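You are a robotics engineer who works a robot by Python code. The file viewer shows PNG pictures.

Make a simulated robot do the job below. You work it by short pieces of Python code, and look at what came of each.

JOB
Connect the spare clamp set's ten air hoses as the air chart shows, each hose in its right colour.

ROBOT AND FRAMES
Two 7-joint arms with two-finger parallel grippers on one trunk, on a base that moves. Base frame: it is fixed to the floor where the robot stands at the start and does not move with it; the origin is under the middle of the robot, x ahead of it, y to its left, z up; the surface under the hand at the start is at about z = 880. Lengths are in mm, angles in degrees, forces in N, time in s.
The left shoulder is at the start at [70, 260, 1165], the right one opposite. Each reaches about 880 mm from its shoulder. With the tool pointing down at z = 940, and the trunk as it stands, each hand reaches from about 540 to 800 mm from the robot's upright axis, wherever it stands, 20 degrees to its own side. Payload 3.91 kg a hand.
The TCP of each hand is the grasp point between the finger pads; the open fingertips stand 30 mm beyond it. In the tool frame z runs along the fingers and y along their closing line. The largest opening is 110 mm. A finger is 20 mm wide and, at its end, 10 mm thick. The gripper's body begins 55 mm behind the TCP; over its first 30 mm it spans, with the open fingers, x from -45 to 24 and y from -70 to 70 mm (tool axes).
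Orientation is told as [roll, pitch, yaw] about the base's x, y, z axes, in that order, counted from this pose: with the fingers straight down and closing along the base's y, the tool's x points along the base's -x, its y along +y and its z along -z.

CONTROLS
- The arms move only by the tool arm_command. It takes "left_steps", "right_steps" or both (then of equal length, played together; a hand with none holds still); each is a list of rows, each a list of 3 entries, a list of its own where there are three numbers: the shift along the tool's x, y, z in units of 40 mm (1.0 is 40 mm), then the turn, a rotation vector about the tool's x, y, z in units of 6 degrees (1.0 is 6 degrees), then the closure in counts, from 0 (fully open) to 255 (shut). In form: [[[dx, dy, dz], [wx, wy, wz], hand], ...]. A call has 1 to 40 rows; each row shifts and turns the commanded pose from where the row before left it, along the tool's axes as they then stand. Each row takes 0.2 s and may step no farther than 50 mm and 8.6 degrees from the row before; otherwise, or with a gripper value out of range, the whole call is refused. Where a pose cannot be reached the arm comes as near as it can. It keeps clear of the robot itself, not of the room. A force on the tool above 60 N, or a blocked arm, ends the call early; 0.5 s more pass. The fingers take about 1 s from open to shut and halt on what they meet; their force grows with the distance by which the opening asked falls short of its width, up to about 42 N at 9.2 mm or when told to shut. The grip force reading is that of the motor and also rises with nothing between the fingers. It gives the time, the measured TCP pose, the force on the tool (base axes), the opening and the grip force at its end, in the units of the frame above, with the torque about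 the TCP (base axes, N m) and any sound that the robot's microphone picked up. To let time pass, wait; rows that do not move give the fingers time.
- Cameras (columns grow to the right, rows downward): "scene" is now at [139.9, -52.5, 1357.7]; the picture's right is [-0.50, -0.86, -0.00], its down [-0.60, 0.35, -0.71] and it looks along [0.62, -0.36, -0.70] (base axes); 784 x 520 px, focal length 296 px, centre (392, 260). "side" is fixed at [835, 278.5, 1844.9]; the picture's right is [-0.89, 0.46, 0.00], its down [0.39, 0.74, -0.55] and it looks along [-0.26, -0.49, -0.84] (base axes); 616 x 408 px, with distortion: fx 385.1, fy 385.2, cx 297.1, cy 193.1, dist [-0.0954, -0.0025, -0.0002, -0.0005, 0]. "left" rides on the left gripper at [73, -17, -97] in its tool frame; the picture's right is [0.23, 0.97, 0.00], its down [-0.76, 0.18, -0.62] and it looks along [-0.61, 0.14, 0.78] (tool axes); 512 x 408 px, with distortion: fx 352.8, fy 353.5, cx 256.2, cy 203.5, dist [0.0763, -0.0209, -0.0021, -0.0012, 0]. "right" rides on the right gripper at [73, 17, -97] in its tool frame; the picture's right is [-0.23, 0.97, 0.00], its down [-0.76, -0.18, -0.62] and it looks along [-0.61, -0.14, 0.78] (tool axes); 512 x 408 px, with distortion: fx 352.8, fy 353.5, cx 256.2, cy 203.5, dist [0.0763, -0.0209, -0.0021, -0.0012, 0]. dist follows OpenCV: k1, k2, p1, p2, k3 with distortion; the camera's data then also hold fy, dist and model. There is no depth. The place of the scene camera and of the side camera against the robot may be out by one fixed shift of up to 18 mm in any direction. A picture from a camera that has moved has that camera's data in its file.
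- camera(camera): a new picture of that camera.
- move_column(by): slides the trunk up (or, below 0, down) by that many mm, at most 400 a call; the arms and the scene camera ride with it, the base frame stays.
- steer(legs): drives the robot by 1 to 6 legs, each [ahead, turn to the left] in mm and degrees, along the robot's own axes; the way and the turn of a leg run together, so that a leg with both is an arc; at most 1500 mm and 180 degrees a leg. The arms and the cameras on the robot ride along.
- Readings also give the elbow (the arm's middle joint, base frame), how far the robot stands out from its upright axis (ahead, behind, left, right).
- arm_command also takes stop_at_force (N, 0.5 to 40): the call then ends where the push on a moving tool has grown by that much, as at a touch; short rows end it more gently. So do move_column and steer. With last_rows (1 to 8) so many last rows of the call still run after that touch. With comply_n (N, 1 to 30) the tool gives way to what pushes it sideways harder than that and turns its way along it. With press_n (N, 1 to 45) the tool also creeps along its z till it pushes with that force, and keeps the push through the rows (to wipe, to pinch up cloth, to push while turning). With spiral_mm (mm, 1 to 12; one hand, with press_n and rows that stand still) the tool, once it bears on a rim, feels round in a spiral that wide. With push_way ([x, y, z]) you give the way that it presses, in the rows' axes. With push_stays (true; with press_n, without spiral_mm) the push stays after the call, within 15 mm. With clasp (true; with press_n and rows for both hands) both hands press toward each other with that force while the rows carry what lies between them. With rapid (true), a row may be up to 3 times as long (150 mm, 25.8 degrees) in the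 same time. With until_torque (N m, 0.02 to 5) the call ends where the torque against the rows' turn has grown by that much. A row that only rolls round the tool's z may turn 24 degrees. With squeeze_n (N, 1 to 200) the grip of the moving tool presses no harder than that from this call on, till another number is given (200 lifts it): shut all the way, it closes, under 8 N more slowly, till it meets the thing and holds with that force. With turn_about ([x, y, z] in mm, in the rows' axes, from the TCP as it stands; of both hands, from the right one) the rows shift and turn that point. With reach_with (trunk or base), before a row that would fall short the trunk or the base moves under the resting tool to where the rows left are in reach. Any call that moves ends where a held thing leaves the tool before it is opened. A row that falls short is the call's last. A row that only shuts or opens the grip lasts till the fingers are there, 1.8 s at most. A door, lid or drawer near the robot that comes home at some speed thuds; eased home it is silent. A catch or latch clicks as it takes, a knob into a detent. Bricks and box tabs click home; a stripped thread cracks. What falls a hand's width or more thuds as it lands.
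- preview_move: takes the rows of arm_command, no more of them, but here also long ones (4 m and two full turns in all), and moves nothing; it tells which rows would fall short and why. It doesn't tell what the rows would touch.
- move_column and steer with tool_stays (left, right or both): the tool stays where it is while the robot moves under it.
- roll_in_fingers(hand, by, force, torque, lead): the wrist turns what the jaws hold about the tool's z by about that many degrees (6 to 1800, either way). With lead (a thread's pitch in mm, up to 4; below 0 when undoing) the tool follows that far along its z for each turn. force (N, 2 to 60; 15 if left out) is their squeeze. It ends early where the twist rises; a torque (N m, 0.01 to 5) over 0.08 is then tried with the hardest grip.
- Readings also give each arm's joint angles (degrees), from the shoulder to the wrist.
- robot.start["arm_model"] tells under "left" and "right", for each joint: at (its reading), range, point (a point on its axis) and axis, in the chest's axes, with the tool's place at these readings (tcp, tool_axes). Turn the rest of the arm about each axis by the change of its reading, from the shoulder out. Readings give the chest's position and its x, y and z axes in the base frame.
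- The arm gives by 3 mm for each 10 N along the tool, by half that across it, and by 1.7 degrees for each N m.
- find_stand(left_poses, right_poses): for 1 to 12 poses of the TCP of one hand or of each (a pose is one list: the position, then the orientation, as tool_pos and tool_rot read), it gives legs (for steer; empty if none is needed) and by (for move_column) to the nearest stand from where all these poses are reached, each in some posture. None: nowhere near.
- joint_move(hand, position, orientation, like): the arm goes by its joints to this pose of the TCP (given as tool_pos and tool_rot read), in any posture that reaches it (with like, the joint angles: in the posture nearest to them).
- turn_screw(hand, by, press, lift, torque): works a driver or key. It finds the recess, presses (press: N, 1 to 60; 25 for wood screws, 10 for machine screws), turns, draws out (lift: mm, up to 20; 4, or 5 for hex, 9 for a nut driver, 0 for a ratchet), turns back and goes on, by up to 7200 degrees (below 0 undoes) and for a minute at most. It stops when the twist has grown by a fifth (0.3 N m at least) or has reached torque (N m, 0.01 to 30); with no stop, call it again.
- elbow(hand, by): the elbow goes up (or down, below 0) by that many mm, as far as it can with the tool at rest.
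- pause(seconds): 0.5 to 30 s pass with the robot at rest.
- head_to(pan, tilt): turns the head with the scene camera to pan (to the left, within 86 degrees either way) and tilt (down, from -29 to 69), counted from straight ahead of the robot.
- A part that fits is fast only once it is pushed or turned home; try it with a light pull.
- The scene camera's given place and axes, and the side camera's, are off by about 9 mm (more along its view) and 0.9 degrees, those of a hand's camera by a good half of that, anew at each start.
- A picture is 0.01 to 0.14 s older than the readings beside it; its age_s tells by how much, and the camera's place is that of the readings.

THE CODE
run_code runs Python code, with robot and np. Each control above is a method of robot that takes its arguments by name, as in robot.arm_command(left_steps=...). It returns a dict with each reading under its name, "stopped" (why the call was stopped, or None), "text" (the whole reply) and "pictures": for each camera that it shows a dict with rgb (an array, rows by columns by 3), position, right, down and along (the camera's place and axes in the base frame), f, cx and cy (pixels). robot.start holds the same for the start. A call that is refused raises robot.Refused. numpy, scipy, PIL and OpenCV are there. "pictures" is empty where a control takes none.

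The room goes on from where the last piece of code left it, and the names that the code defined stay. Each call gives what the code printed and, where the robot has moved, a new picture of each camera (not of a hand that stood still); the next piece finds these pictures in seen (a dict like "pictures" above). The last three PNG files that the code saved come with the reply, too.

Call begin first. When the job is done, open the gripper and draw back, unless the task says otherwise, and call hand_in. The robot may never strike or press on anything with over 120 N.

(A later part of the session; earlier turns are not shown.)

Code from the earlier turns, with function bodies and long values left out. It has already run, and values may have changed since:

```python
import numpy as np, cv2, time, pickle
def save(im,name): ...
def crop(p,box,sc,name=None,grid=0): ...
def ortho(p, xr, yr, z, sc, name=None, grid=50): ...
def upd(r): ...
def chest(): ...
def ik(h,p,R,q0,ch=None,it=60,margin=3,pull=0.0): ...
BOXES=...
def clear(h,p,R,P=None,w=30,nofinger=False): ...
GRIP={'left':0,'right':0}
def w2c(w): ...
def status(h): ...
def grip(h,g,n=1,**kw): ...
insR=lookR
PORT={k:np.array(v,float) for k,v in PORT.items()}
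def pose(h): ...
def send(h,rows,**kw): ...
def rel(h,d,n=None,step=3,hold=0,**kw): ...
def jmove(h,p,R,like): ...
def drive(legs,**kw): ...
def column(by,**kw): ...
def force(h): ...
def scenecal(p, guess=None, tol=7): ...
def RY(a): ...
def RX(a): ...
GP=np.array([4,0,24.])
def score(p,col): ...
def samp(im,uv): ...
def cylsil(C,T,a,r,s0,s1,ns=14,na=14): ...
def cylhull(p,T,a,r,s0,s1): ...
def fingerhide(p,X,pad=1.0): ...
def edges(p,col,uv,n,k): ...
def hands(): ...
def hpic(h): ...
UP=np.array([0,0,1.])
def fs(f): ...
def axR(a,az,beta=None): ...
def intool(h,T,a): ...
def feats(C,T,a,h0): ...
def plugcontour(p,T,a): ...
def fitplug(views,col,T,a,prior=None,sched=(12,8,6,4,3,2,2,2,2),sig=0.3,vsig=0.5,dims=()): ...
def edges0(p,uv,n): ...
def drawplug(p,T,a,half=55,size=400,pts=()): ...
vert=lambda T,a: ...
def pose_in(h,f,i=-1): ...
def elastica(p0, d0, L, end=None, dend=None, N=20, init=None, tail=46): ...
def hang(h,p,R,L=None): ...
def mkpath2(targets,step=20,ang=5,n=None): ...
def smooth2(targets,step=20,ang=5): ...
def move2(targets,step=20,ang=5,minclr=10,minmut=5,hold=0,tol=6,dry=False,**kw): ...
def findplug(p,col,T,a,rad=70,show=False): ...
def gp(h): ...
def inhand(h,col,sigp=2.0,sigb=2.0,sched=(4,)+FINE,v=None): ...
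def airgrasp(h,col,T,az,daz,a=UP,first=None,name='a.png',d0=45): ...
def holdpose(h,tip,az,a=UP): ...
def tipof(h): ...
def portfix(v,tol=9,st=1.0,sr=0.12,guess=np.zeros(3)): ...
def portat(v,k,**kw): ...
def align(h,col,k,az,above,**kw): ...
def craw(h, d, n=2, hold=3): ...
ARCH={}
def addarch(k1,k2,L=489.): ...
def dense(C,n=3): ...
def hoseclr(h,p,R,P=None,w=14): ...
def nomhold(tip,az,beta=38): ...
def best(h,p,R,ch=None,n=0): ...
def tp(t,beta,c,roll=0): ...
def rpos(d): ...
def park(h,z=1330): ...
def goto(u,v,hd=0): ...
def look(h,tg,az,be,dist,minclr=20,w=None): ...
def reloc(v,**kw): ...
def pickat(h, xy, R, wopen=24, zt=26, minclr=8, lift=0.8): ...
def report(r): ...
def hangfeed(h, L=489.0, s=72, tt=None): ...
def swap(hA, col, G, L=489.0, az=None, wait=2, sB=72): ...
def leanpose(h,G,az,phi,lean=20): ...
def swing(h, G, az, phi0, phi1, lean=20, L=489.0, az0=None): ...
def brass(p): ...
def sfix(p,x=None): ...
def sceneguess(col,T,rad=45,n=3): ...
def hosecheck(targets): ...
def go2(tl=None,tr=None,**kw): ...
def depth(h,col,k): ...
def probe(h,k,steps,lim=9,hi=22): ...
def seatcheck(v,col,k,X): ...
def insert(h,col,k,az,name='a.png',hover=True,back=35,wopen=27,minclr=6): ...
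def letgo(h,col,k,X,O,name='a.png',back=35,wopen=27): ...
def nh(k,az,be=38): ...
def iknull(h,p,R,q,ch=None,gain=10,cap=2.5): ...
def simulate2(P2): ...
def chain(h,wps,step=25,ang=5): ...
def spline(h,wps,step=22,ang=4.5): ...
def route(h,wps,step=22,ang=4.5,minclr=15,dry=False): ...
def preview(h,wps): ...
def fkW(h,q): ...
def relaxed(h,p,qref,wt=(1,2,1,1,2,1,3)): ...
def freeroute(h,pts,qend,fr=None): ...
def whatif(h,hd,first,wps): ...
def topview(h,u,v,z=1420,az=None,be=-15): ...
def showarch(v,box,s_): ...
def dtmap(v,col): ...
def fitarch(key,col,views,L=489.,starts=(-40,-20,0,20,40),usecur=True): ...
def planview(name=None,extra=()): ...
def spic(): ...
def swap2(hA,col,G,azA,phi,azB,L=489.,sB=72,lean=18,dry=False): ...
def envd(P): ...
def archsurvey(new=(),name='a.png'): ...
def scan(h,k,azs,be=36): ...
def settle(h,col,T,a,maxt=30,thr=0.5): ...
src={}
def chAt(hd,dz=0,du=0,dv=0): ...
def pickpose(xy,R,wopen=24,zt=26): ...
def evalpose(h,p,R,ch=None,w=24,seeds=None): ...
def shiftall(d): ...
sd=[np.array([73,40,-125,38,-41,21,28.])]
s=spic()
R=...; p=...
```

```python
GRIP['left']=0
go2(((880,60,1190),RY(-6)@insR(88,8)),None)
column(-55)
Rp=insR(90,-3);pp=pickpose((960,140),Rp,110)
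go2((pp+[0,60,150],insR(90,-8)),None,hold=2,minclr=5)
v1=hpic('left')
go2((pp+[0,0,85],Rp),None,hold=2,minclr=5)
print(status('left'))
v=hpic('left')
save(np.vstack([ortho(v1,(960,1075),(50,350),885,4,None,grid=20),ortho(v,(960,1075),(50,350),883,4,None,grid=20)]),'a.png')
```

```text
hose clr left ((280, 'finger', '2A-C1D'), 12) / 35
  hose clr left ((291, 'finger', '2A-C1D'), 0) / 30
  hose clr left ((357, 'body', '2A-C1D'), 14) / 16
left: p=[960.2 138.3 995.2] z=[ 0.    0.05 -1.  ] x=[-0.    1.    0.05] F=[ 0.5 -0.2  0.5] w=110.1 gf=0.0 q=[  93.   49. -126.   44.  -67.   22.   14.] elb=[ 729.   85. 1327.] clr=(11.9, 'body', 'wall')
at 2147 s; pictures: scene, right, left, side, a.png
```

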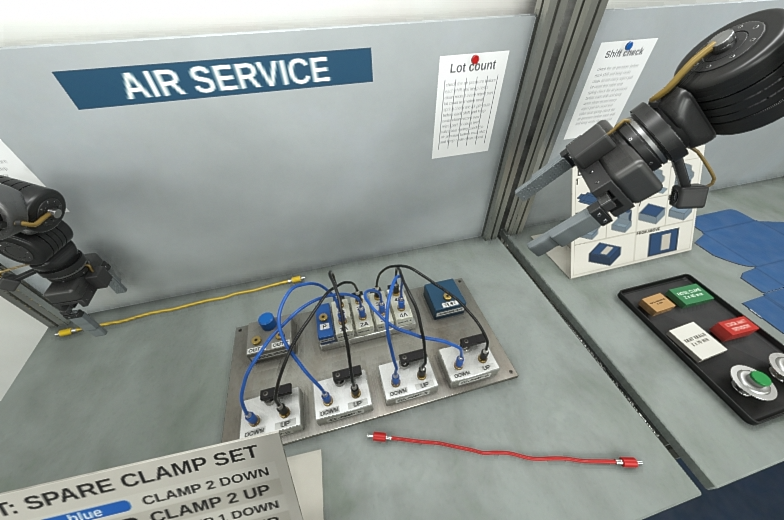

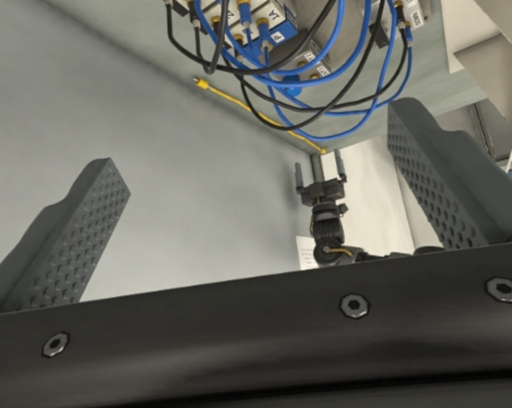

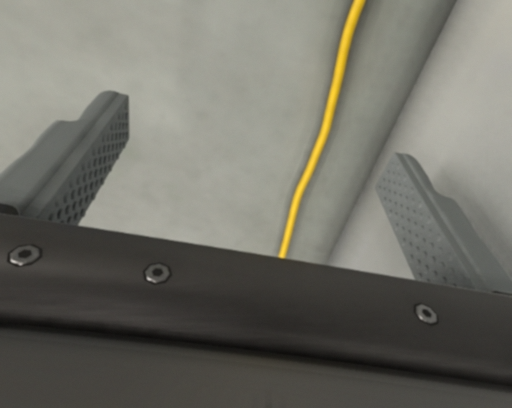

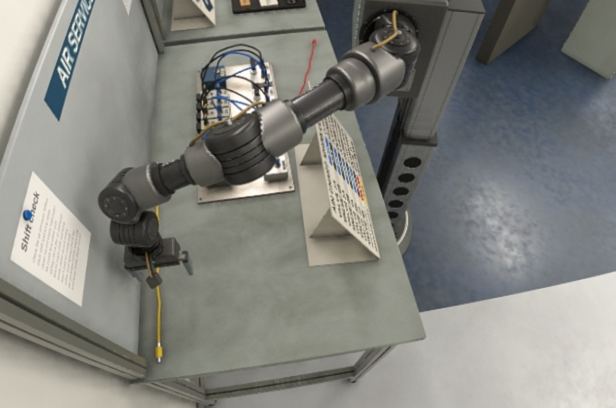

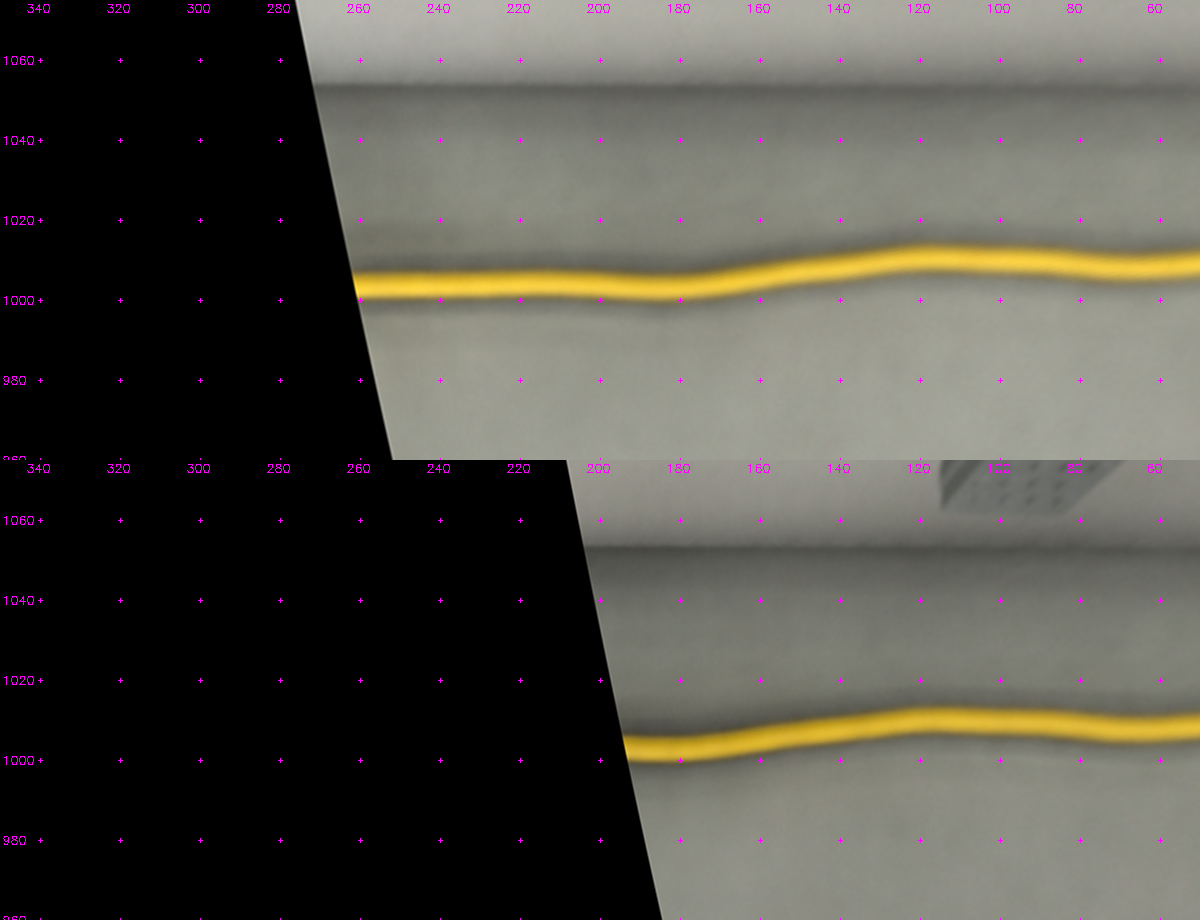

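```python
Rp=insR(90,-2);GRIP['left']=w2c(94);pp=pickpose((971,140),Rp,94)
move2({'left':(pp+[0,0,45],Rp)},step=10,minclr=-3);move2({'left':(pp+[0,0,9],Rp)},step=8,hold=1,minclr=-3)
r=rel('left',(0,0,-15),n=10,stop_at_force=3);dz=(pose('left')[0]-pp).round(1);print(bool(r['stopped']),dz)
rel('left',(0,0,0.6));v=hpic('left')
if abs(dz[2])<3:
    send('left',[[[0,0,0],[0,0,0],int(g)] for g in np.linspace(50,225,10)],gain=0);grip('left',255,n=4)
print(status('left'));v2=hpic('left')
save(np.hstack([crop(v,(200,0,480,280),2),crop(v2,(150,0,430,280),2)]),'a.png')
```

```text
True [ 0.  -0.9  1.1]
left: p=[971.4 138.6 911.8] z=[-0.    0.04 -1.  ] x=[-0.    1.    0.04] F=[0.2 0.3 0. ] w=5.0 gf=41.8 q=[  77.   38. -134.   21.  -55.   40.   15.] elb=[ 750.   25. 1244.] clr=(0.3, 'body', 'wall')
at 2161 s; pictures: scene, left, side, a.png
```

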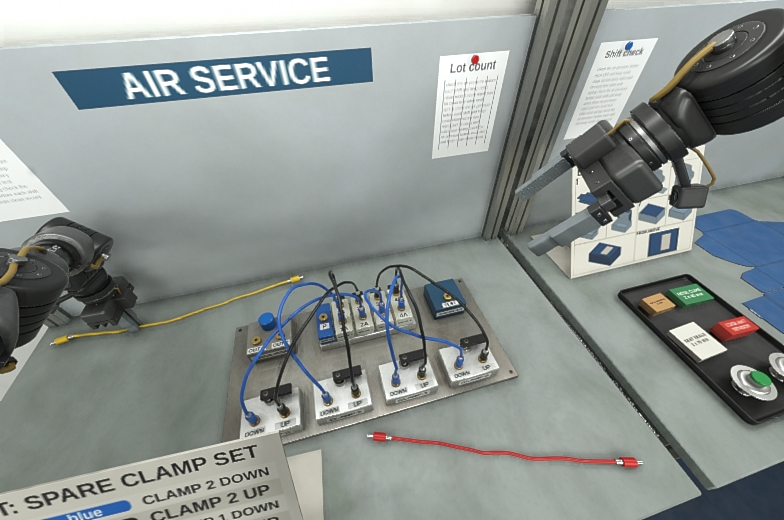

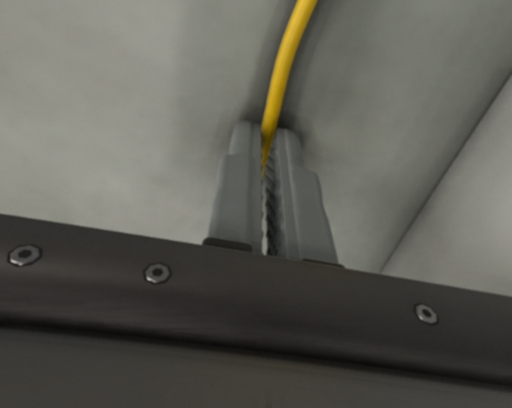

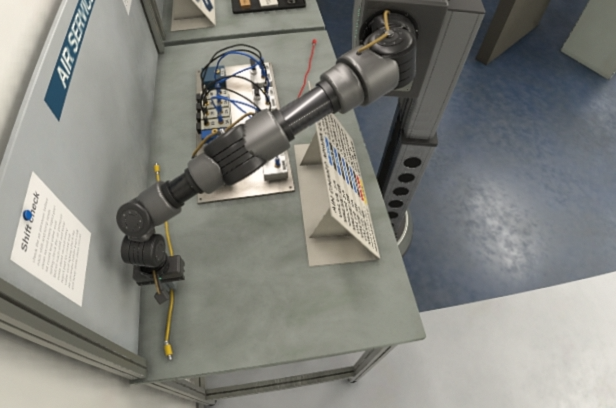

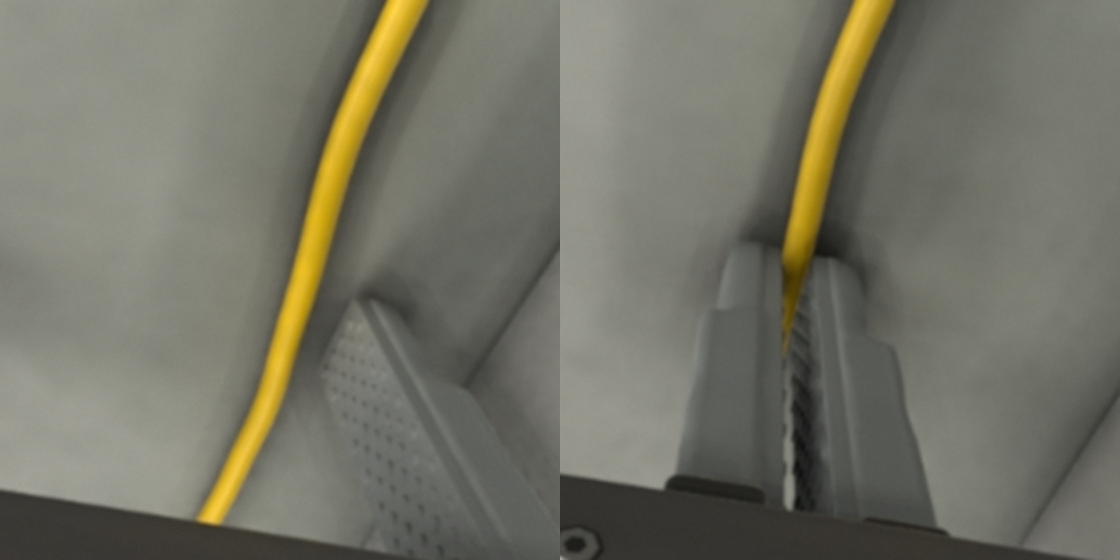

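```python
move2({'left':((955,132,960),RY(-5)@insR(89,0))},step=10,minclr=-3)
column(100);print(chest()[0],status('left'))
wps=[((925,80,1200),RY(-14)@insR(86,6)),((885,10,1400),RY(-18)@insR(84,14)),((855,-100,1560),RY(-18)@insR(82,20)),((820,-260,1580),RY(-14)@insR(82,20)),((795,-400,1575),RY(-10)@insR(82,20))]
route('left',wps,dry=True);preview('left',wps)
route('left',wps[:3])
print(status('left'))
```

```text
[ 273.6  -347.43 1430.3 ] left: p=[ 955.5  133.3 1057.4] z=[ 0.09  0.   -1.  ] x=[0.02 1.   0.  ] F=[-0.2 -0.1 -0.6] w=5.0 gf=41.9 q=[  87.   55. -115.   52.  -61.   14.   15.] elb=[ 708.  114. 1406.] clr=(22.5, 'body', 'wall')
{'left': {'err': 0.3, 'clr': (22.6, 'body', 'wall', 0), 'jm': 2, 'q': array([ 148.,   14., -113.,   82.,  -64.,   52.,   84.]), 'elb': array([ 622., -104., 1742.])}, 'mut': (284.6, 'finger', 'body', 61)}
17 every row is in reach
left: p=[ 854.7  -99.8 1560.4] z=[ 0.25 -0.34 -0.91] x=[ 0.23  0.93 -0.28] F=[ 0.  -0.1 -0.6] w=5.0 gf=41.9 q=[ 159.   44. -130.   87.  -79.   46.   44.] elb=[ 584.   94. 1697.] clr=(98.5, 'j5', 'lamp')
at 2176 s; pictures: scene, right, left, side
```

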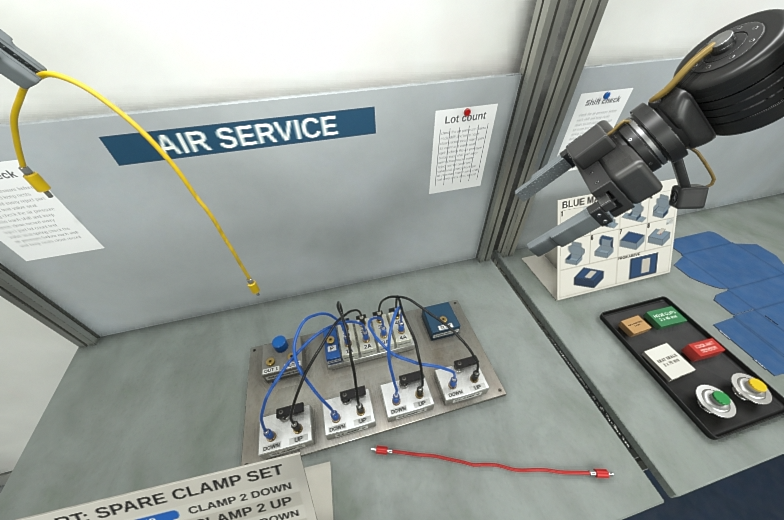

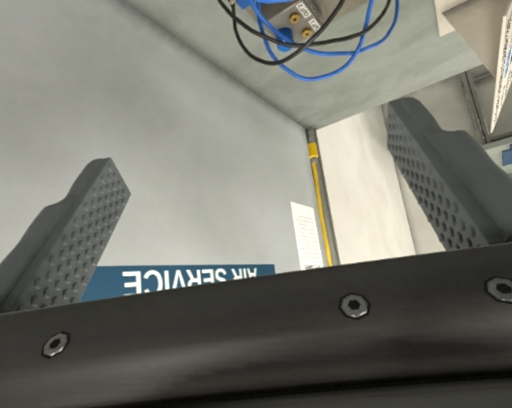

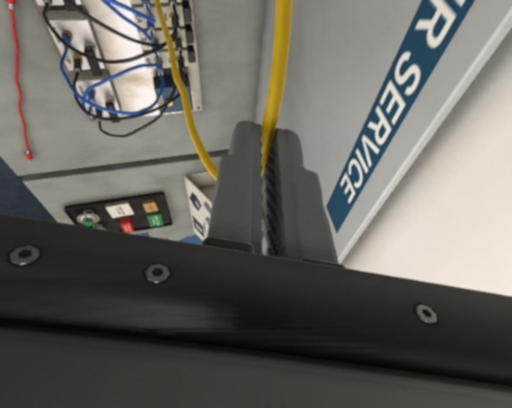

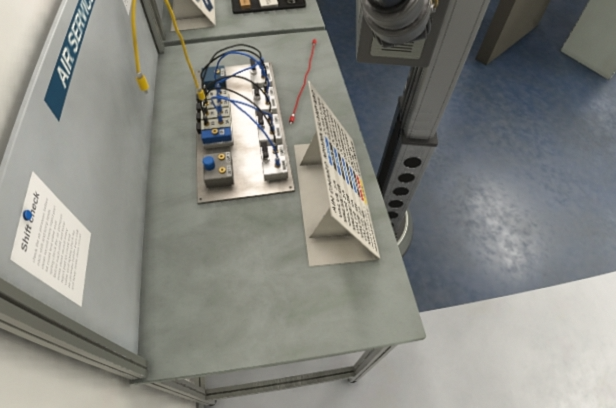

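```python
route('left',wps[3:])
upd(robot.pause(seconds=15))
LY=608.
T,s=sceneguess('yellow',hangfeed('left',L=LY,s=190)+[0,8,-10],rad=25);print(T,hangfeed('left',L=LY,s=190))
save(drawplug(s,T,UP,50,500),'a.png')
```

```text
scene guess [[773.9, -504.9, 1183.5, 0.8], [773.9, -504.9, 1183.5, 0.7], [773.9, -504.9, 1183.5, 0.7]]
[ 773.94 -504.92 1183.5 ] [ 776.11 -513.69 1193.5 ]
at 2200 s; pictures: scene, left, side, a.png
```

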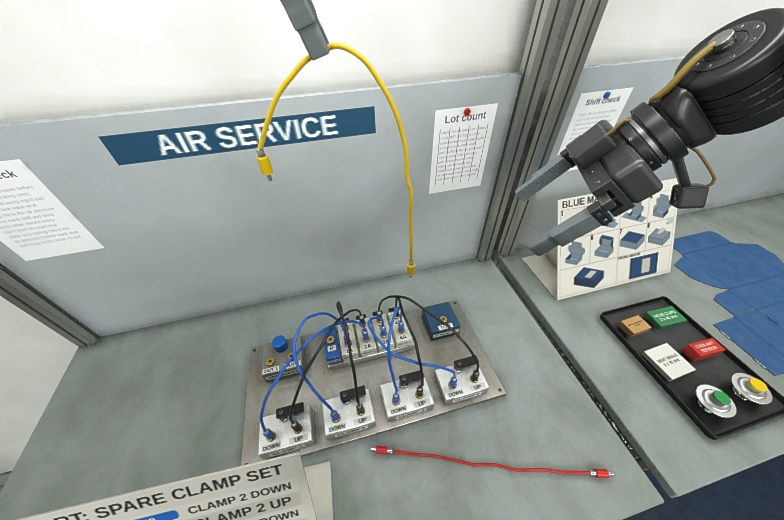

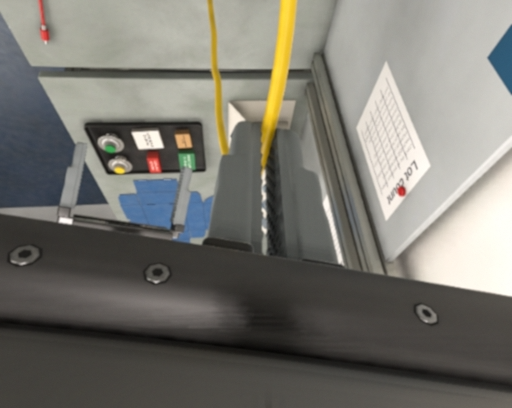

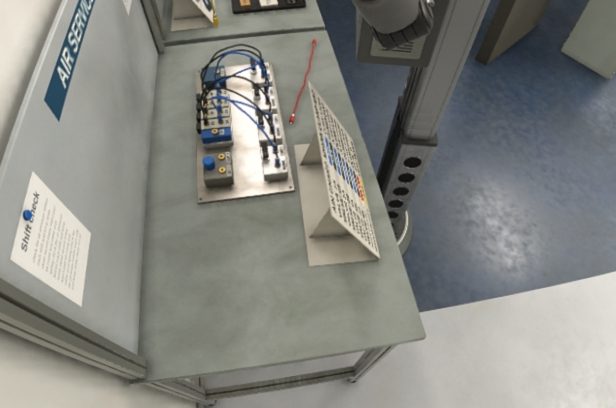

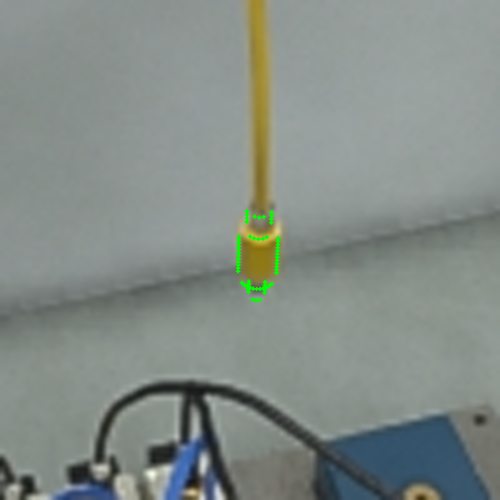

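```python
GRIP['right']=w2c(60)
airgrasp('right','yellow',T,-105,-30,d0=60)
for G in ((800,-560,1575),(810,-550,1585)):
    swap2('right','yellow',G,-90,75,70,L=LY,sB=190,dry=True)
    pa,Ra=leanpose('right',np.array(G,float),-90,75,18);C,u=hang('right',pa,Ra,LY);print(C[-1]+46*u[-1],u[-1],C[::4].round().tolist())
```

```text
settled 11s spread 0.06 score 1.19 T=[ 780.1 -508.9 1178.7] a=[0.02 0.01 1.  ] n=[64] med=0.06 inl=0.94
  settled 2s spread 0.40 score 1.17 T=[ 777.2 -509.  1179.6] a=[0.01 0.01 1.  ] n=[60] med=0.08 inl=0.97
  2 views T=[ 777.7 -509.8 1180. ] a=[0.01 0.   1.  ] n=[64, 61] med=0.1 inl=0.94 0.6
  3 views T=[ 777.6 -510.  1180.4] a=[ 0.   -0.01  1.  ] n=[63, 60, 59] med=0.13 inl=0.94 0.5
  in tool: centre [ 4.4   0.05 22.83] beta 37.4 ay 0.005
  inhand right: centre [ 3.17  0.54 23.94] beta 37.8 ay 0.008 tip [17.87  0.35 42.91] n=[41] med=0.12 inl=1.0
right: p=[ 775.4 -522.2 1226. ] z=[ 0.15  0.59 -0.79] x=[-0.21 -0.76 -0.61] F=[-0.7 -0.1  0.1] w=13.1 gf=42.4 q=[ 104.   28. -112.  103.  -34.   16.   84.] elb=[ 571. -844. 1502.] clr=(202.2, 'body', 'wall')
{'right': {'err': 0.3, 'clr': (174.6, 'body', 'wall', 20), 'jm': 25, 'q': array([ 129.,   20., -117.,   76.,  -59.,   61.,   58.]), 'elb': array([ 536., -786., 1651.])}, 'left': {'err': 0.2, 'clr': (88.8, 'j5', 'lamp', 0), 'jm': 16, 'q': array([ 134.,   26., -115.,   75.,  -58.,   62.,   64.]), 'elb': array([ 695.,  -40., 1666.])}, 'mut': (200.4, 'finger', 'body', 11)}
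{'right': {'err': 2.0, 'clr': (104.6, 'j5', 'lamp', 31), 'jm': 1, 'q': array([ 144.,    1., -146.,   54.,  -16.,   95.,   90.]), 'elb': array([ 514., -666., 1724.])}, 'left': {'err': 0.3, 'clr': (89.1, 'j5', 'lamp', 0), 'jm': 16, 'q': array([ 96.,  36., -98.,  93., -27.,  36.,  74.]), 'elb': array([ 766.,   -0., 1461.])}, 'mut': (90.8, 'finger', 'finger', 16)}
[ 828.9  -452.13 1117.74] [ 0.  0. -1.] [[802.0, -553.0, 1596.0], [822.0, -477.0, 1574.0], [828.0, -457.0, 1473.0], [829.0, -453.0, 1370.0], [829.0, -452.0, 1267.0], [829.0, -452.0, 1164.0]]
{'right': {'err': 0.3, 'clr': (164.6, 'body', 'wall', 22), 'jm': 25, 'q': array([ 130.,   17., -118.,   72.,  -59.,   64.,   58.]), 'elb': array([ 542., -768., 1656.])}, 'left': {'err': 0.2, 'clr': (81.1, 'j6', 'wall', 22), 'jm': 16, 'q': array([ 135.,   24., -119.,   71.,  -59.,   66.,   61.]), 'elb': array([ 690.,  -47., 1673.])}, 'mut': (200.4, 'finger', 'body', 12)}
{'right': {'err': 0.3, 'clr': (100.6, 'j6', 'lamp', 32), 'jm': 1, 'q': array([ 142.,   -0., -146.,   48.,   -5.,   99.,  100.]), 'elb': array([ 527., -660., 1714.])}, 'left': {'err': 0.3, 'clr': (84.5, 'j6', 'wall', 32), 'jm': 16, 'q': array([ 97.,  36., -98.,  91., -28.,  38.,  74.]), 'elb': array([ 765.,    4., 1467.])}, 'mut': (91.1, 'finger', 'finger', 17)}
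[ 838.9  -442.13 1127.74] [ 0.  0. -1.] [[812.0, -543.0, 1606.0], [832.0, -467.0, 1584.0], [838.0, -447.0, 1483.0], [839.0, -443.0, 1380.0], [839.0, -442.0, 1277.0], [839.0, -442.0, 1174.0]]
at 2227 s; pictures: scene, right, side, a.png
```

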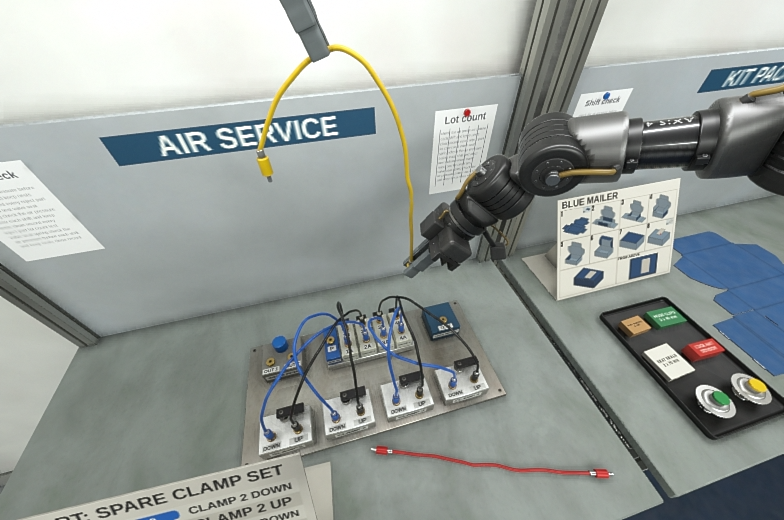

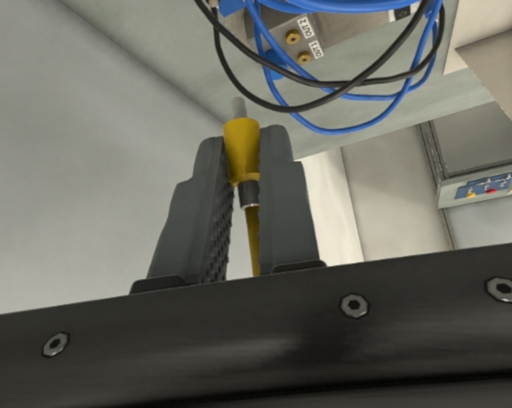

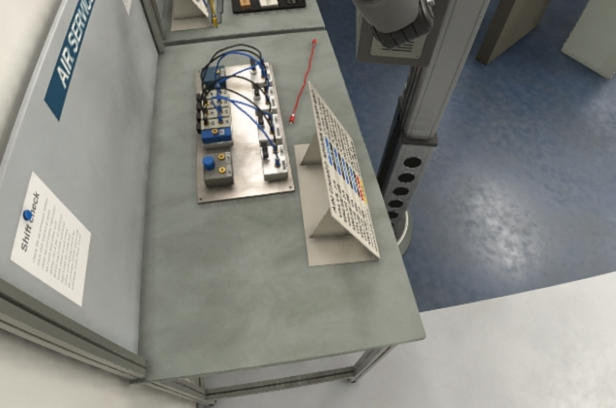

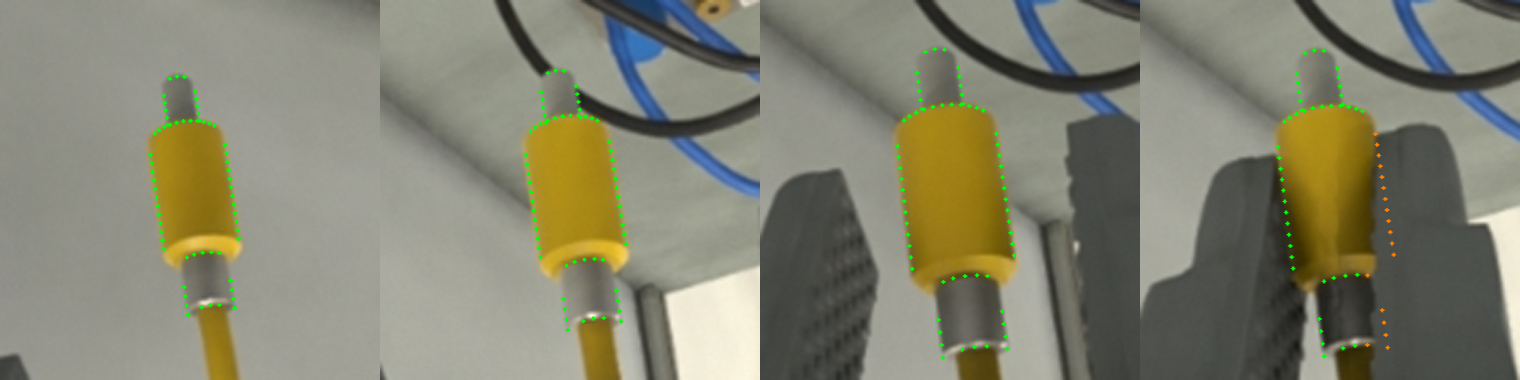

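```python
column(45,tool_stays='both');print(chest()[0])
G=(795,-553,1578)
swap2('right','yellow',G,-88,72,70,L=LY,sB=190,dry=True)
pa,Ra=leanpose('right',np.array(G,float),-88,72,18);C,u=hang('right',pa,Ra,LY);print(C[-1]+46*u[-1])
for k,h,azs,q0 in (('O2','left',(75,85,95,105,115),[79,36,-113,85,-33,21,47.]),('O1','left',(75,90,105),[79,36,-113,85,-33,21,47.]),('L','right',(-70,-80,-90,-100),[84,49,-124,107,-24,11,50.])):
    for az in azs:
        p,R=nomhold(PORT[k]+[0,0,-12],az,38);q,e,P=ik(h,p,R,q0);print(k,az,hoseclr(h,p,R,P)[:2],clear(h,p,R,P,27,False),clear(h,p,R,P,27,True),q.round(),round(e,1))
print(BOXES['knob'])
s=spic();ortho(s,(760,920),(-350,-100),980,5,'b.png',grid=20);
```

```text
>> ['right hand out of reach, approached as far as the arm can: row 1']
[ 272.91 -346.28 1431.5 ]
{'right': {'err': 0.3, 'clr': (178.9, 'body', 'wall', 20), 'jm': 25, 'q': array([ 130.,   19., -117.,   76.,  -59.,   63.,   58.]), 'elb': array([ 536., -781., 1654.])}, 'left': {'err': 0.2, 'clr': (85.3, 'j6', 'wall', 20), 'jm': 16, 'q': array([ 134.,   25., -117.,   73.,  -59.,   64.,   62.]), 'elb': array([ 693.,  -44., 1668.])}, 'mut': (199.7, 'finger', 'body', 11)}
{'right': {'err': 0.3, 'clr': (103.5, 'j5', 'lamp', 31), 'jm': 1, 'q': array([ 144.,    0., -146.,   52.,  -16.,   98.,   89.]), 'elb': array([ 518., -660., 1722.])}, 'left': {'err': 0.3, 'clr': (89.8, 'j5', 'lamp', 0), 'jm': 16, 'q': array([ 96.,  36., -98.,  93., -27.,  36.,  74.]), 'elb': array([ 765.,    4., 1463.])}, 'mut': (91.5, 'finger', 'finger', 16)}
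[ 829.51 -446.79 1120.74]
O2 75 [(62, 'body', '2A-C1D'), (88, 'body', '1A-C2D')] (0.2, 'finger', 'knob') (32.1, 'body', 'knob') [  74.   47. -115.   88.  -28.   20.   41.] 0.3
O2 85 [(52, 'body', '2A-C1D'), (79, 'body', '1A-C2D')] (1.1, 'finger', 'knob') (37.7, 'body', 'knob') [  71.   50. -112.   93.  -25.   12.   49.] 0.0
O2 95 [(43, 'body', '2A-C1D'), (69, 'body', '1A-C2D')] (2.6, 'finger', 'knob') (42.7, 'body', 'knob') [  68.   53. -110.   97.  -22.    3.   56.] 0.0
O2 105 [(34, 'body', '2A-C1D'), (60, 'body', '1A-C2D')] (4.6, 'finger', 'knob') (47.2, 'body', 'knob') [  65.   55. -108.  102.  -19.   -6.   63.] 0.0
O2 115 [(24, 'body', '2A-C1D'), (49, 'body', '1A-C2D')] (5.7, 'finger', 'knob') (52.5, 'body', 'knob') [  63.   55. -106.  106.  -16.  -16.   70.] 0.1
O1 75 [(91, 'body', '2A-C1D'), (128, 'body', 'plugC1D')] (7.5, 'finger', 'reg') (63.1, 'body', 'knob') [  74.   52. -117.   87.  -28.   24.   37.] 0.0
O1 90 [(75, 'body', '2A-C1D'), (115, 'body', '1A-C2D')] (7.5, 'finger', 'reg') (71.4, 'body', 'knob') [  70.   57. -113.   94.  -23.   12.   49.] 0.0
O1 105 [(61, 'body', '2A-C1D'), (97, 'body', 'plugC1D')] (7.5, 'finger', 'reg') (70.5, 'body', 'reg') [  66.   60. -109.  101.  -18.   -1.   59.] 0.1
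L -70 [(83, 'body', '3B-C4U'), (98, 'finger', 'plug4A')] (7.4, 'finger', 'leak') (64.7, 'body', 'leak') [  76.    6. -138.   34.  -28.   65.   25.] 0.0
L -80 [(72, 'body', '3B-C4U'), (100, 'finger', 'plug4A')] (7.4, 'finger', 'leak') (65.0, 'body', 'leak') [  78.   13. -131.   46.  -27.   53.   33.] 0.1
L -90 [(61, 'body', '3B-C4U'), (101, 'finger', 'plug4A')] (7.4, 'finger', 'leak') (66.4, 'body', 'levers') [  78.   19. -125.   56.  -25.   42.   42.] 0.0
L -100 [(50, 'body', '3B-C4U'), (98, 'body', 'plugC4U')] (7.4, 'finger', 'leak') (59.3, 'body', 'levers') [  77.   24. -122.   64.  -23.   31.   50.] 0.3
((845, -238, 880), (885, -198, 980))
at 2228 s; pictures: scene, side, b.png
```

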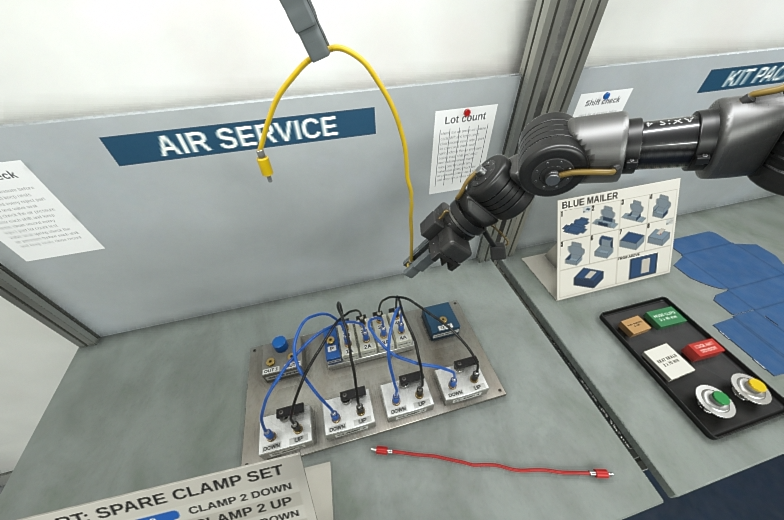

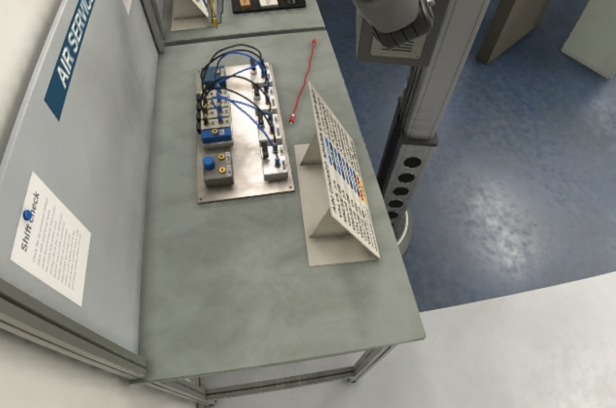

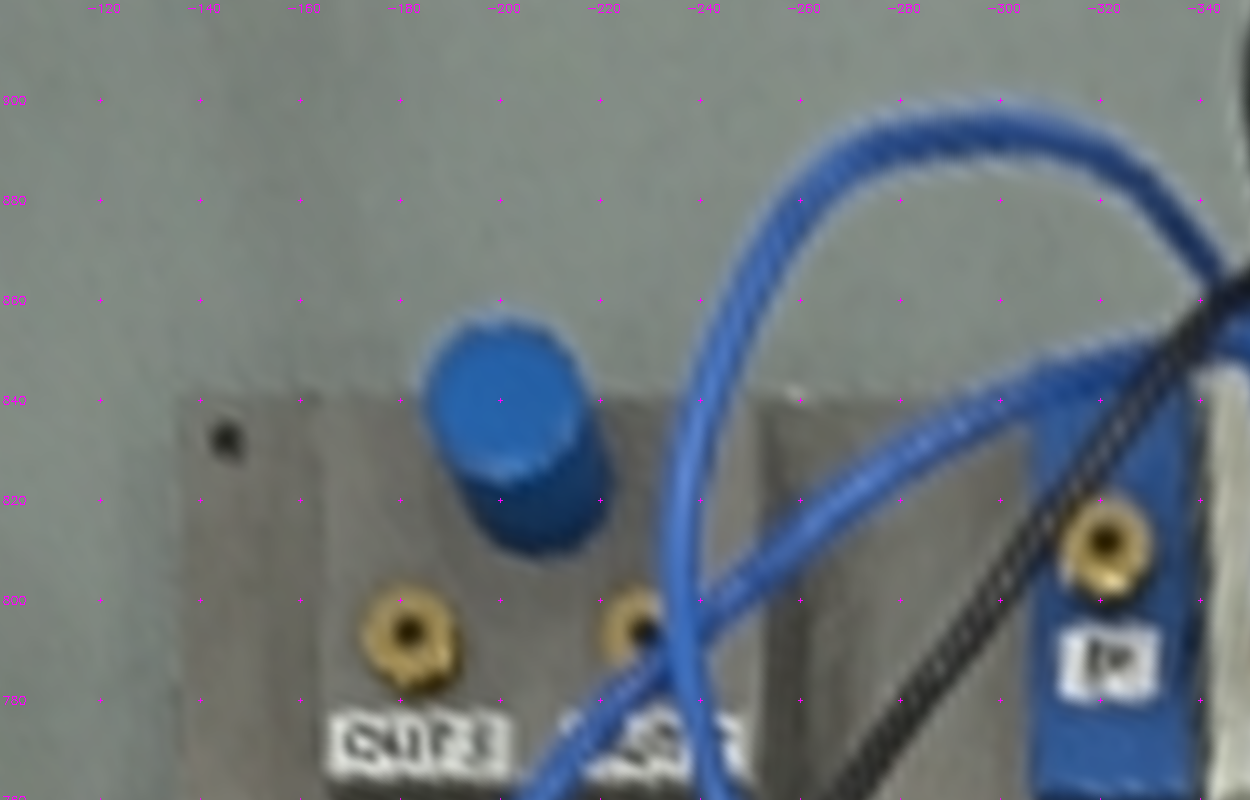

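```python
print(status('right'));print(status('left'))
for G,azA,phi in (((790,-620,1572),-84,68),((790,-660,1572),-84,68),((780,-600,1565),-78,62)):
    print(G);swap2('right','yellow',G,azA,phi,70,L=LY,sB=190,dry=True)
    pa,Ra=leanpose('right',np.array(G,float),azA,phi,18);C,u=hang('right',pa,Ra,LY);Tq=C[-1]+46*u[-1]-[0,0,9]
    print(Tq,sorted((round(np.linalg.norm(dense(A)-Tq,axis=1).min()),k) for k,A in ARCH.items())[:2])
    for az in (72,102):
        R=axR(UP,az,40);p=Tq+24*UP-R@GP;q,e,P=ik('left',p,R,[103,40,-95,121,-45,-4,109.],margin=1);print('  ',az,q.round(),round(e,1),clear('left',p,R,P,30,True),hoseclr('left',p,R,P,60)[0])
```

```text
right: p=[ 775.1 -523.6 1225.7] z=[ 0.15  0.59 -0.79] x=[-0.21 -0.76 -0.61] F=[ 0.1 -0.1  0.3] w=13.1 gf=42.4 q=[ 104.   28. -112.  103.  -34.   16.   84.] elb=[ 571. -844. 1502.] clr=(202.4, 'body', 'wall')
left: p=[ 794.5 -398.7 1574.4] z=[ 0.11 -0.34 -0.93] x=[ 0.19  0.93 -0.31] F=[ 0.1  0.1 -0.3] w=5.0 gf=41.8 q=[ 146.   14. -109.   81.  -69.   50.   82.] elb=[ 627. -103. 1737.] clr=(87.3, 'j5', 'lamp')
(790, -620, 1572)
{'right': {'err': 0.3, 'clr': (173.2, 'j6', 'postR', 23), 'jm': 18, 'q': array([ 132.,   19., -129.,   71.,  -61.,   73.,   42.]), 'elb': array([ 529., -785., 1660.])}, 'left': {'err': 0.2, 'clr': (76.2, 'j6', 'wall', 23), 'jm': 16, 'q': array([ 130.,   16., -115.,   65.,  -56.,   64.,   66.]), 'elb': array([ 706., -109., 1662.])}, 'mut': (195.0, 'finger', 'body', 13)}
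{'right': {'err': 21.1, 'clr': (117.1, 'j6', 'lamp', 32), 'jm': 1, 'q': array([ 136.,   10., -144.,   46.,   27.,  108.,  123.]), 'elb': array([ 538., -727., 1684.])}, 'left': {'err': 0.3, 'clr': (89.7, 'j5', 'lamp', 0), 'jm': 16, 'q': array([ 95.,  26., -97.,  86., -26.,  34.,  76.]), 'elb': array([ 780.,  -60., 1458.])}, 'mut': (90.7, 'finger', 'finger', 17)}
[ 831.84 -516.45 1105.74] [(36, '3B-C4U'), (38, '4B-C3U')]
   72 [  89.   16. -105.   79.  -39.   20.   67.] 0.0 (115.7, 'j6', 'wall') (30, 'finger', '3B-C4U')
   102 [  87.   19. -102.   96.  -38.  -11.   97.] 0.1 (148.0, 'body', 'wall') (32, 'finger', '3B-C4U')
(790, -660, 1572)
{'right': {'err': 0.3, 'clr': (157.3, 'j6', 'postR', 25), 'jm': 9, 'q': array([ 133.,   19., -138.,   67.,  -61.,   78.,   34.]), 'elb': array([ 527., -784., 1662.])}, 'left': {'err': 0.1, 'clr': (76.2, 'j6', 'wall', 25), 'jm': 16, 'q': array([ 129.,   10., -115.,   59.,  -55.,   65.,   68.]), 'elb': array([ 707., -147., 1658.])}, 'mut': (194.9, 'finger', 'body', 15)}
{'right': {'err': 25.1, 'clr': (117.1, 'j6', 'lamp', 32), 'jm': 1, 'q': array([ 133.,   12., -142.,   41.,   31.,  114.,  125.]), 'elb': array([ 543., -747., 1668.])}, 'left': {'err': 0.3, 'clr': (89.7, 'j5', 'lamp', 0), 'jm': 16, 'q': array([ 95.,  21., -97.,  81., -26.,  34.,  77.]), 'elb': array([ 783.,  -98., 1457.])}, 'mut': (90.7, 'finger', 'finger', 17)}
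[ 831.84 -556.45 1105.74] [(63, '3B-C4U'), (67, '4B-C3U')]
   72 [  89.    9. -105.   72.  -39.   22.   68.] 0.0 (115.7, 'j6', 'wall') (41, 'finger', '3B-C4U')
   102 [  87.   13. -102.   90.  -38.  -10.   98.] 0.3 (148.0, 'body', 'wall') (52, 'finger', '3B-C4U')
(780, -600, 1565)
{'right': {'err': 0.3, 'clr': (182.1, 'j6', 'postR', 22), 'jm': 18, 'q': array([ 131.,   18., -129.,   73.,  -60.,   75.,   39.]), 'elb': array([ 534., -776., 1660.])}, 'left': {'err': 0.2, 'clr': (65.8, 'j6', 'wall', 22), 'jm': 16, 'q': array([ 130.,   16., -117.,   63.,  -56.,   65.,   64.]), 'elb': array([ 709., -106., 1658.])}, 'mut': (185.9, 'finger', 'body', 13)}
{'right': {'err': 2.9, 'clr': (130.4, 'j6', 'lamp', 31), 'jm': 1, 'q': array([ 136.,    8., -142.,   48.,   19.,  110.,  114.]), 'elb': array([ 541., -718., 1684.])}, 'left': {'err': 0.3, 'clr': (89.8, 'j5', 'lamp', 0), 'jm': 16, 'q': array([ 94.,  29., -98.,  87., -26.,  34.,  75.]), 'elb': array([ 778.,  -47., 1454.])}, 'mut': (88.6, 'finger', 'finger', 16)}
[ 832.43 -501.39 1098.74] [(26, '3B-C4U'), (28, '4B-C3U')]
   72 [  88.   18. -105.   81.  -39.   20.   66.] 0.0 (115.1, 'j6', 'wall') (23, 'finger', '4B-C3U')
   102 [  86.   21. -102.   97.  -37.  -11.   96.] 0.1 (147.4, 'body', 'wall') (23, 'finger', '3B-C4U')
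at 2228 s; pictures: none, as the robot has not moved
```

```python
def tryG(G,azA,phi,azB=70,L=LY,sB=190):
    print(G,azA,phi);swap2('right','yellow',G,azA,phi,azB,L=L,sB=sB,dry=True)
    pa,Ra=leanpose('right',np.array(G,float),azA,phi,18);C,u=hang('right',pa,Ra,L);Tq=C[-1]+46*u[-1]-[0,0,9]
    print(Tq,sorted((round(np.linalg.norm(dense(A)-Tq,axis=1).min()),k) for k,A in ARCH.items())[:2])
    for az in (72,102):
        R=axR(UP,az,40);p=Tq+24*UP-R@GP;q,e,P=ik('left',p,R,[103,40,-95,121,-45,-4,109.],margin=1);print('  ',az,q.round(),round(e,1),clear('left',p,R,P,30,True),hoseclr('left',p,R,P,60)[0])
tryG((790,-500,1580),-98,72);tryG((790,-340,1560),-92,72);tryG((770,-300,1545),-92,72)
```

```text
(790, -500, 1580) -98 72
{'right': {'err': 0.3, 'clr': (190.8, 'body', 'wall', 19), 'jm': 27, 'q': array([ 128.,   21., -106.,   86.,  -57.,   49.,   79.]), 'elb': array([ 536., -790., 1648.])}, 'left': {'err': 0.2, 'clr': (89.5, 'j5', 'lamp', 0), 'jm': 16, 'q': array([ 137.,   31., -120.,   77.,  -61.,   66.,   58.]), 'elb': array([ 679.,   -5., 1671.])}, 'mut': (202.7, 'finger', 'body', 11)}
{'right': {'err': 0.3, 'clr': (86.7, 'j5', 'lamp', 31), 'jm': 9, 'q': array([ 147.,   -5., -138.,   53.,  -49.,   90.,   74.]), 'elb': array([ 510., -617., 1732.])}, 'left': {'err': 0.3, 'clr': (89.8, 'j5', 'lamp', 0), 'jm': 16, 'q': array([ 98.,  44., -99.,  98., -28.,  39.,  72.]), 'elb': array([ 747.,   50., 1466.])}, 'mut': (92.8, 'finger', 'finger', 16)}
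[ 824.51 -393.79 1113.74] [(37, '1B-C2U'), (49, '2B-C1U')]
   72 [  90.   34. -105.   95.  -41.   19.   63.] 0.1 (123.1, 'j6', 'wall') (22, 'finger', '1B-C2U')
   102 [  88.   38. -102.  111.  -38.  -11.   93.] 0.0 (155.3, 'body', 'wall') (33, 'finger', '1B-C2U')
(790, -340, 1560) -92 72
{'right': {'err': 0.3, 'clr': (186.8, 'body', 'wall', 25), 'jm': 26, 'q': array([ 124.,    3., -100.,   79.,  -52.,   45.,   87.]), 'elb': array([ 589., -681., 1638.])}, 'left': {'err': 0.3, 'clr': (89.4, 'j5', 'lamp', 0), 'jm': 3, 'q': array([ 147.,   39., -144.,   77.,  -69.,   75.,   32.]), 'elb': array([ 639.,   59., 1677.])}, 'mut': (201.0, 'finger', 'body', 14)}
{'right': {'err': 0.3, 'clr': (116.4, 'j5', 'lamp', 32), 'jm': 4, 'q': array([ 142.,  -19., -129.,   41.,  -35.,   92.,   95.]), 'elb': array([ 537., -529., 1695.])}, 'left': {'err': 0.3, 'clr': (89.7, 'j5', 'lamp', 0), 'jm': 16, 'q': array([ 101.,   62., -105.,   99.,  -36.,   52.,   57.]), 'elb': array([ 680.,  148., 1463.])}, 'mut': (92.3, 'finger', 'finger', 17)}
[ 824.51 -233.79 1093.74] [(84, '1A-C2D'), (93, '2A-C1D')]
   72 [  90.   53. -108.  100.  -44.   26.   48.] 0.0 (123.1, 'j6', 'wall') (54, 'finger', '1A-C2D')
   102 [  86.   61. -104.  116.  -36.   -1.   76.] 0.0 (155.3, 'body', 'wall') (40, 'finger', '1A-C2D')
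(770, -300, 1545) -92 72
{'right': {'err': 0.3, 'clr': (202.4, 'body', 'wall', 0), 'jm': 23, 'q': array([122.,   0., -97.,  83., -51.,  40.,  93.]), 'elb': array([ 597., -664., 1630.])}, 'left': {'err': 0.3, 'clr': (89.4, 'j5', 'lamp', 0), 'jm': 1, 'q': array([ 151.,   44., -146.,   81.,  -73.,   73.,   26.]), 'elb': array([ 623.,   91., 1667.])}, 'mut': (201.0, 'finger', 'body', 15)}
{'right': {'err': 0.3, 'clr': (124.4, 'j5', 'lamp', 34), 'jm': 2, 'q': array([ 143.,  -21., -123.,   45.,  -40.,   86.,   95.]), 'elb': array([ 530., -516., 1697.])}, 'left': {'err': 0.3, 'clr': (89.7, 'j5', 'lamp', 0), 'jm': 16, 'q': array([ 101.,   67., -107.,  102.,  -39.,   53.,   52.]), 'elb': array([ 654.,  174., 1457.])}, 'mut': (92.1, 'finger', 'finger', 18)}
[ 804.51 -193.79 1078.74] [(101, '2A-C1D'), (106, '1A-C2D')]
   72 [  89.   59. -109.  103.  -44.   26.   44.] 0.0 (143.1, 'j6', 'wall') (75, 'finger', '2A-C1D')
   102 [  84.   68. -105.  118.  -34.    0.   71.] 0.0 (160.7, 'body', 'chart') (63, 'finger', '1A-C2D')
at 2228 s; pictures: none, as the robot has not moved
```

```python
Tg=swap2('right','yellow',(802,-492,1582),-98,68,70,L=LY,sB=190)
print(status('right'));print(status('left'))
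upd(robot.pause(seconds=8))
T,s=sceneguess('yellow',Tg,rad=30);print(Tg,T)
save(drawplug(s,T,UP,50,500),'b.png')
```

```text
right: p=[ 803.3 -497.2 1605.5] z=[-0.02  0.36 -0.93] x=[-0.17 -0.92 -0.35] F=[ 0.1 -0.3 -1.3] w=13.1 gf=41.7 q=[ 144.   -8. -140.   47.  -45.   95.   78.] elb=[ 520. -602. 1717.] clr=(92.4, 'j5', 'lamp')
left: p=[ 870.2 -316.5 1360.9] z=[-0.3  -0.83 -0.47] x=[ 0.16  0.44 -0.88] F=[ 1.2 -0.5  0.2] w=57.6 gf=0.2 q=[101.  47. -96.  90. -38.  50.  66.] elb=[ 737.   69. 1483.] clr=(61.5, 'j6', 'wall')
  scene guess [[835.9, -386.4, 1115.7, 0.7], [835.9, -386.4, 1115.7, 0.7], [835.9, -386.4, 1115.7, 0.7]]
[ 841.59 -394.02 1115.74] [ 835.88 -386.42 1115.74]
at 2261 s; pictures: scene, right, left, side, b.png
```

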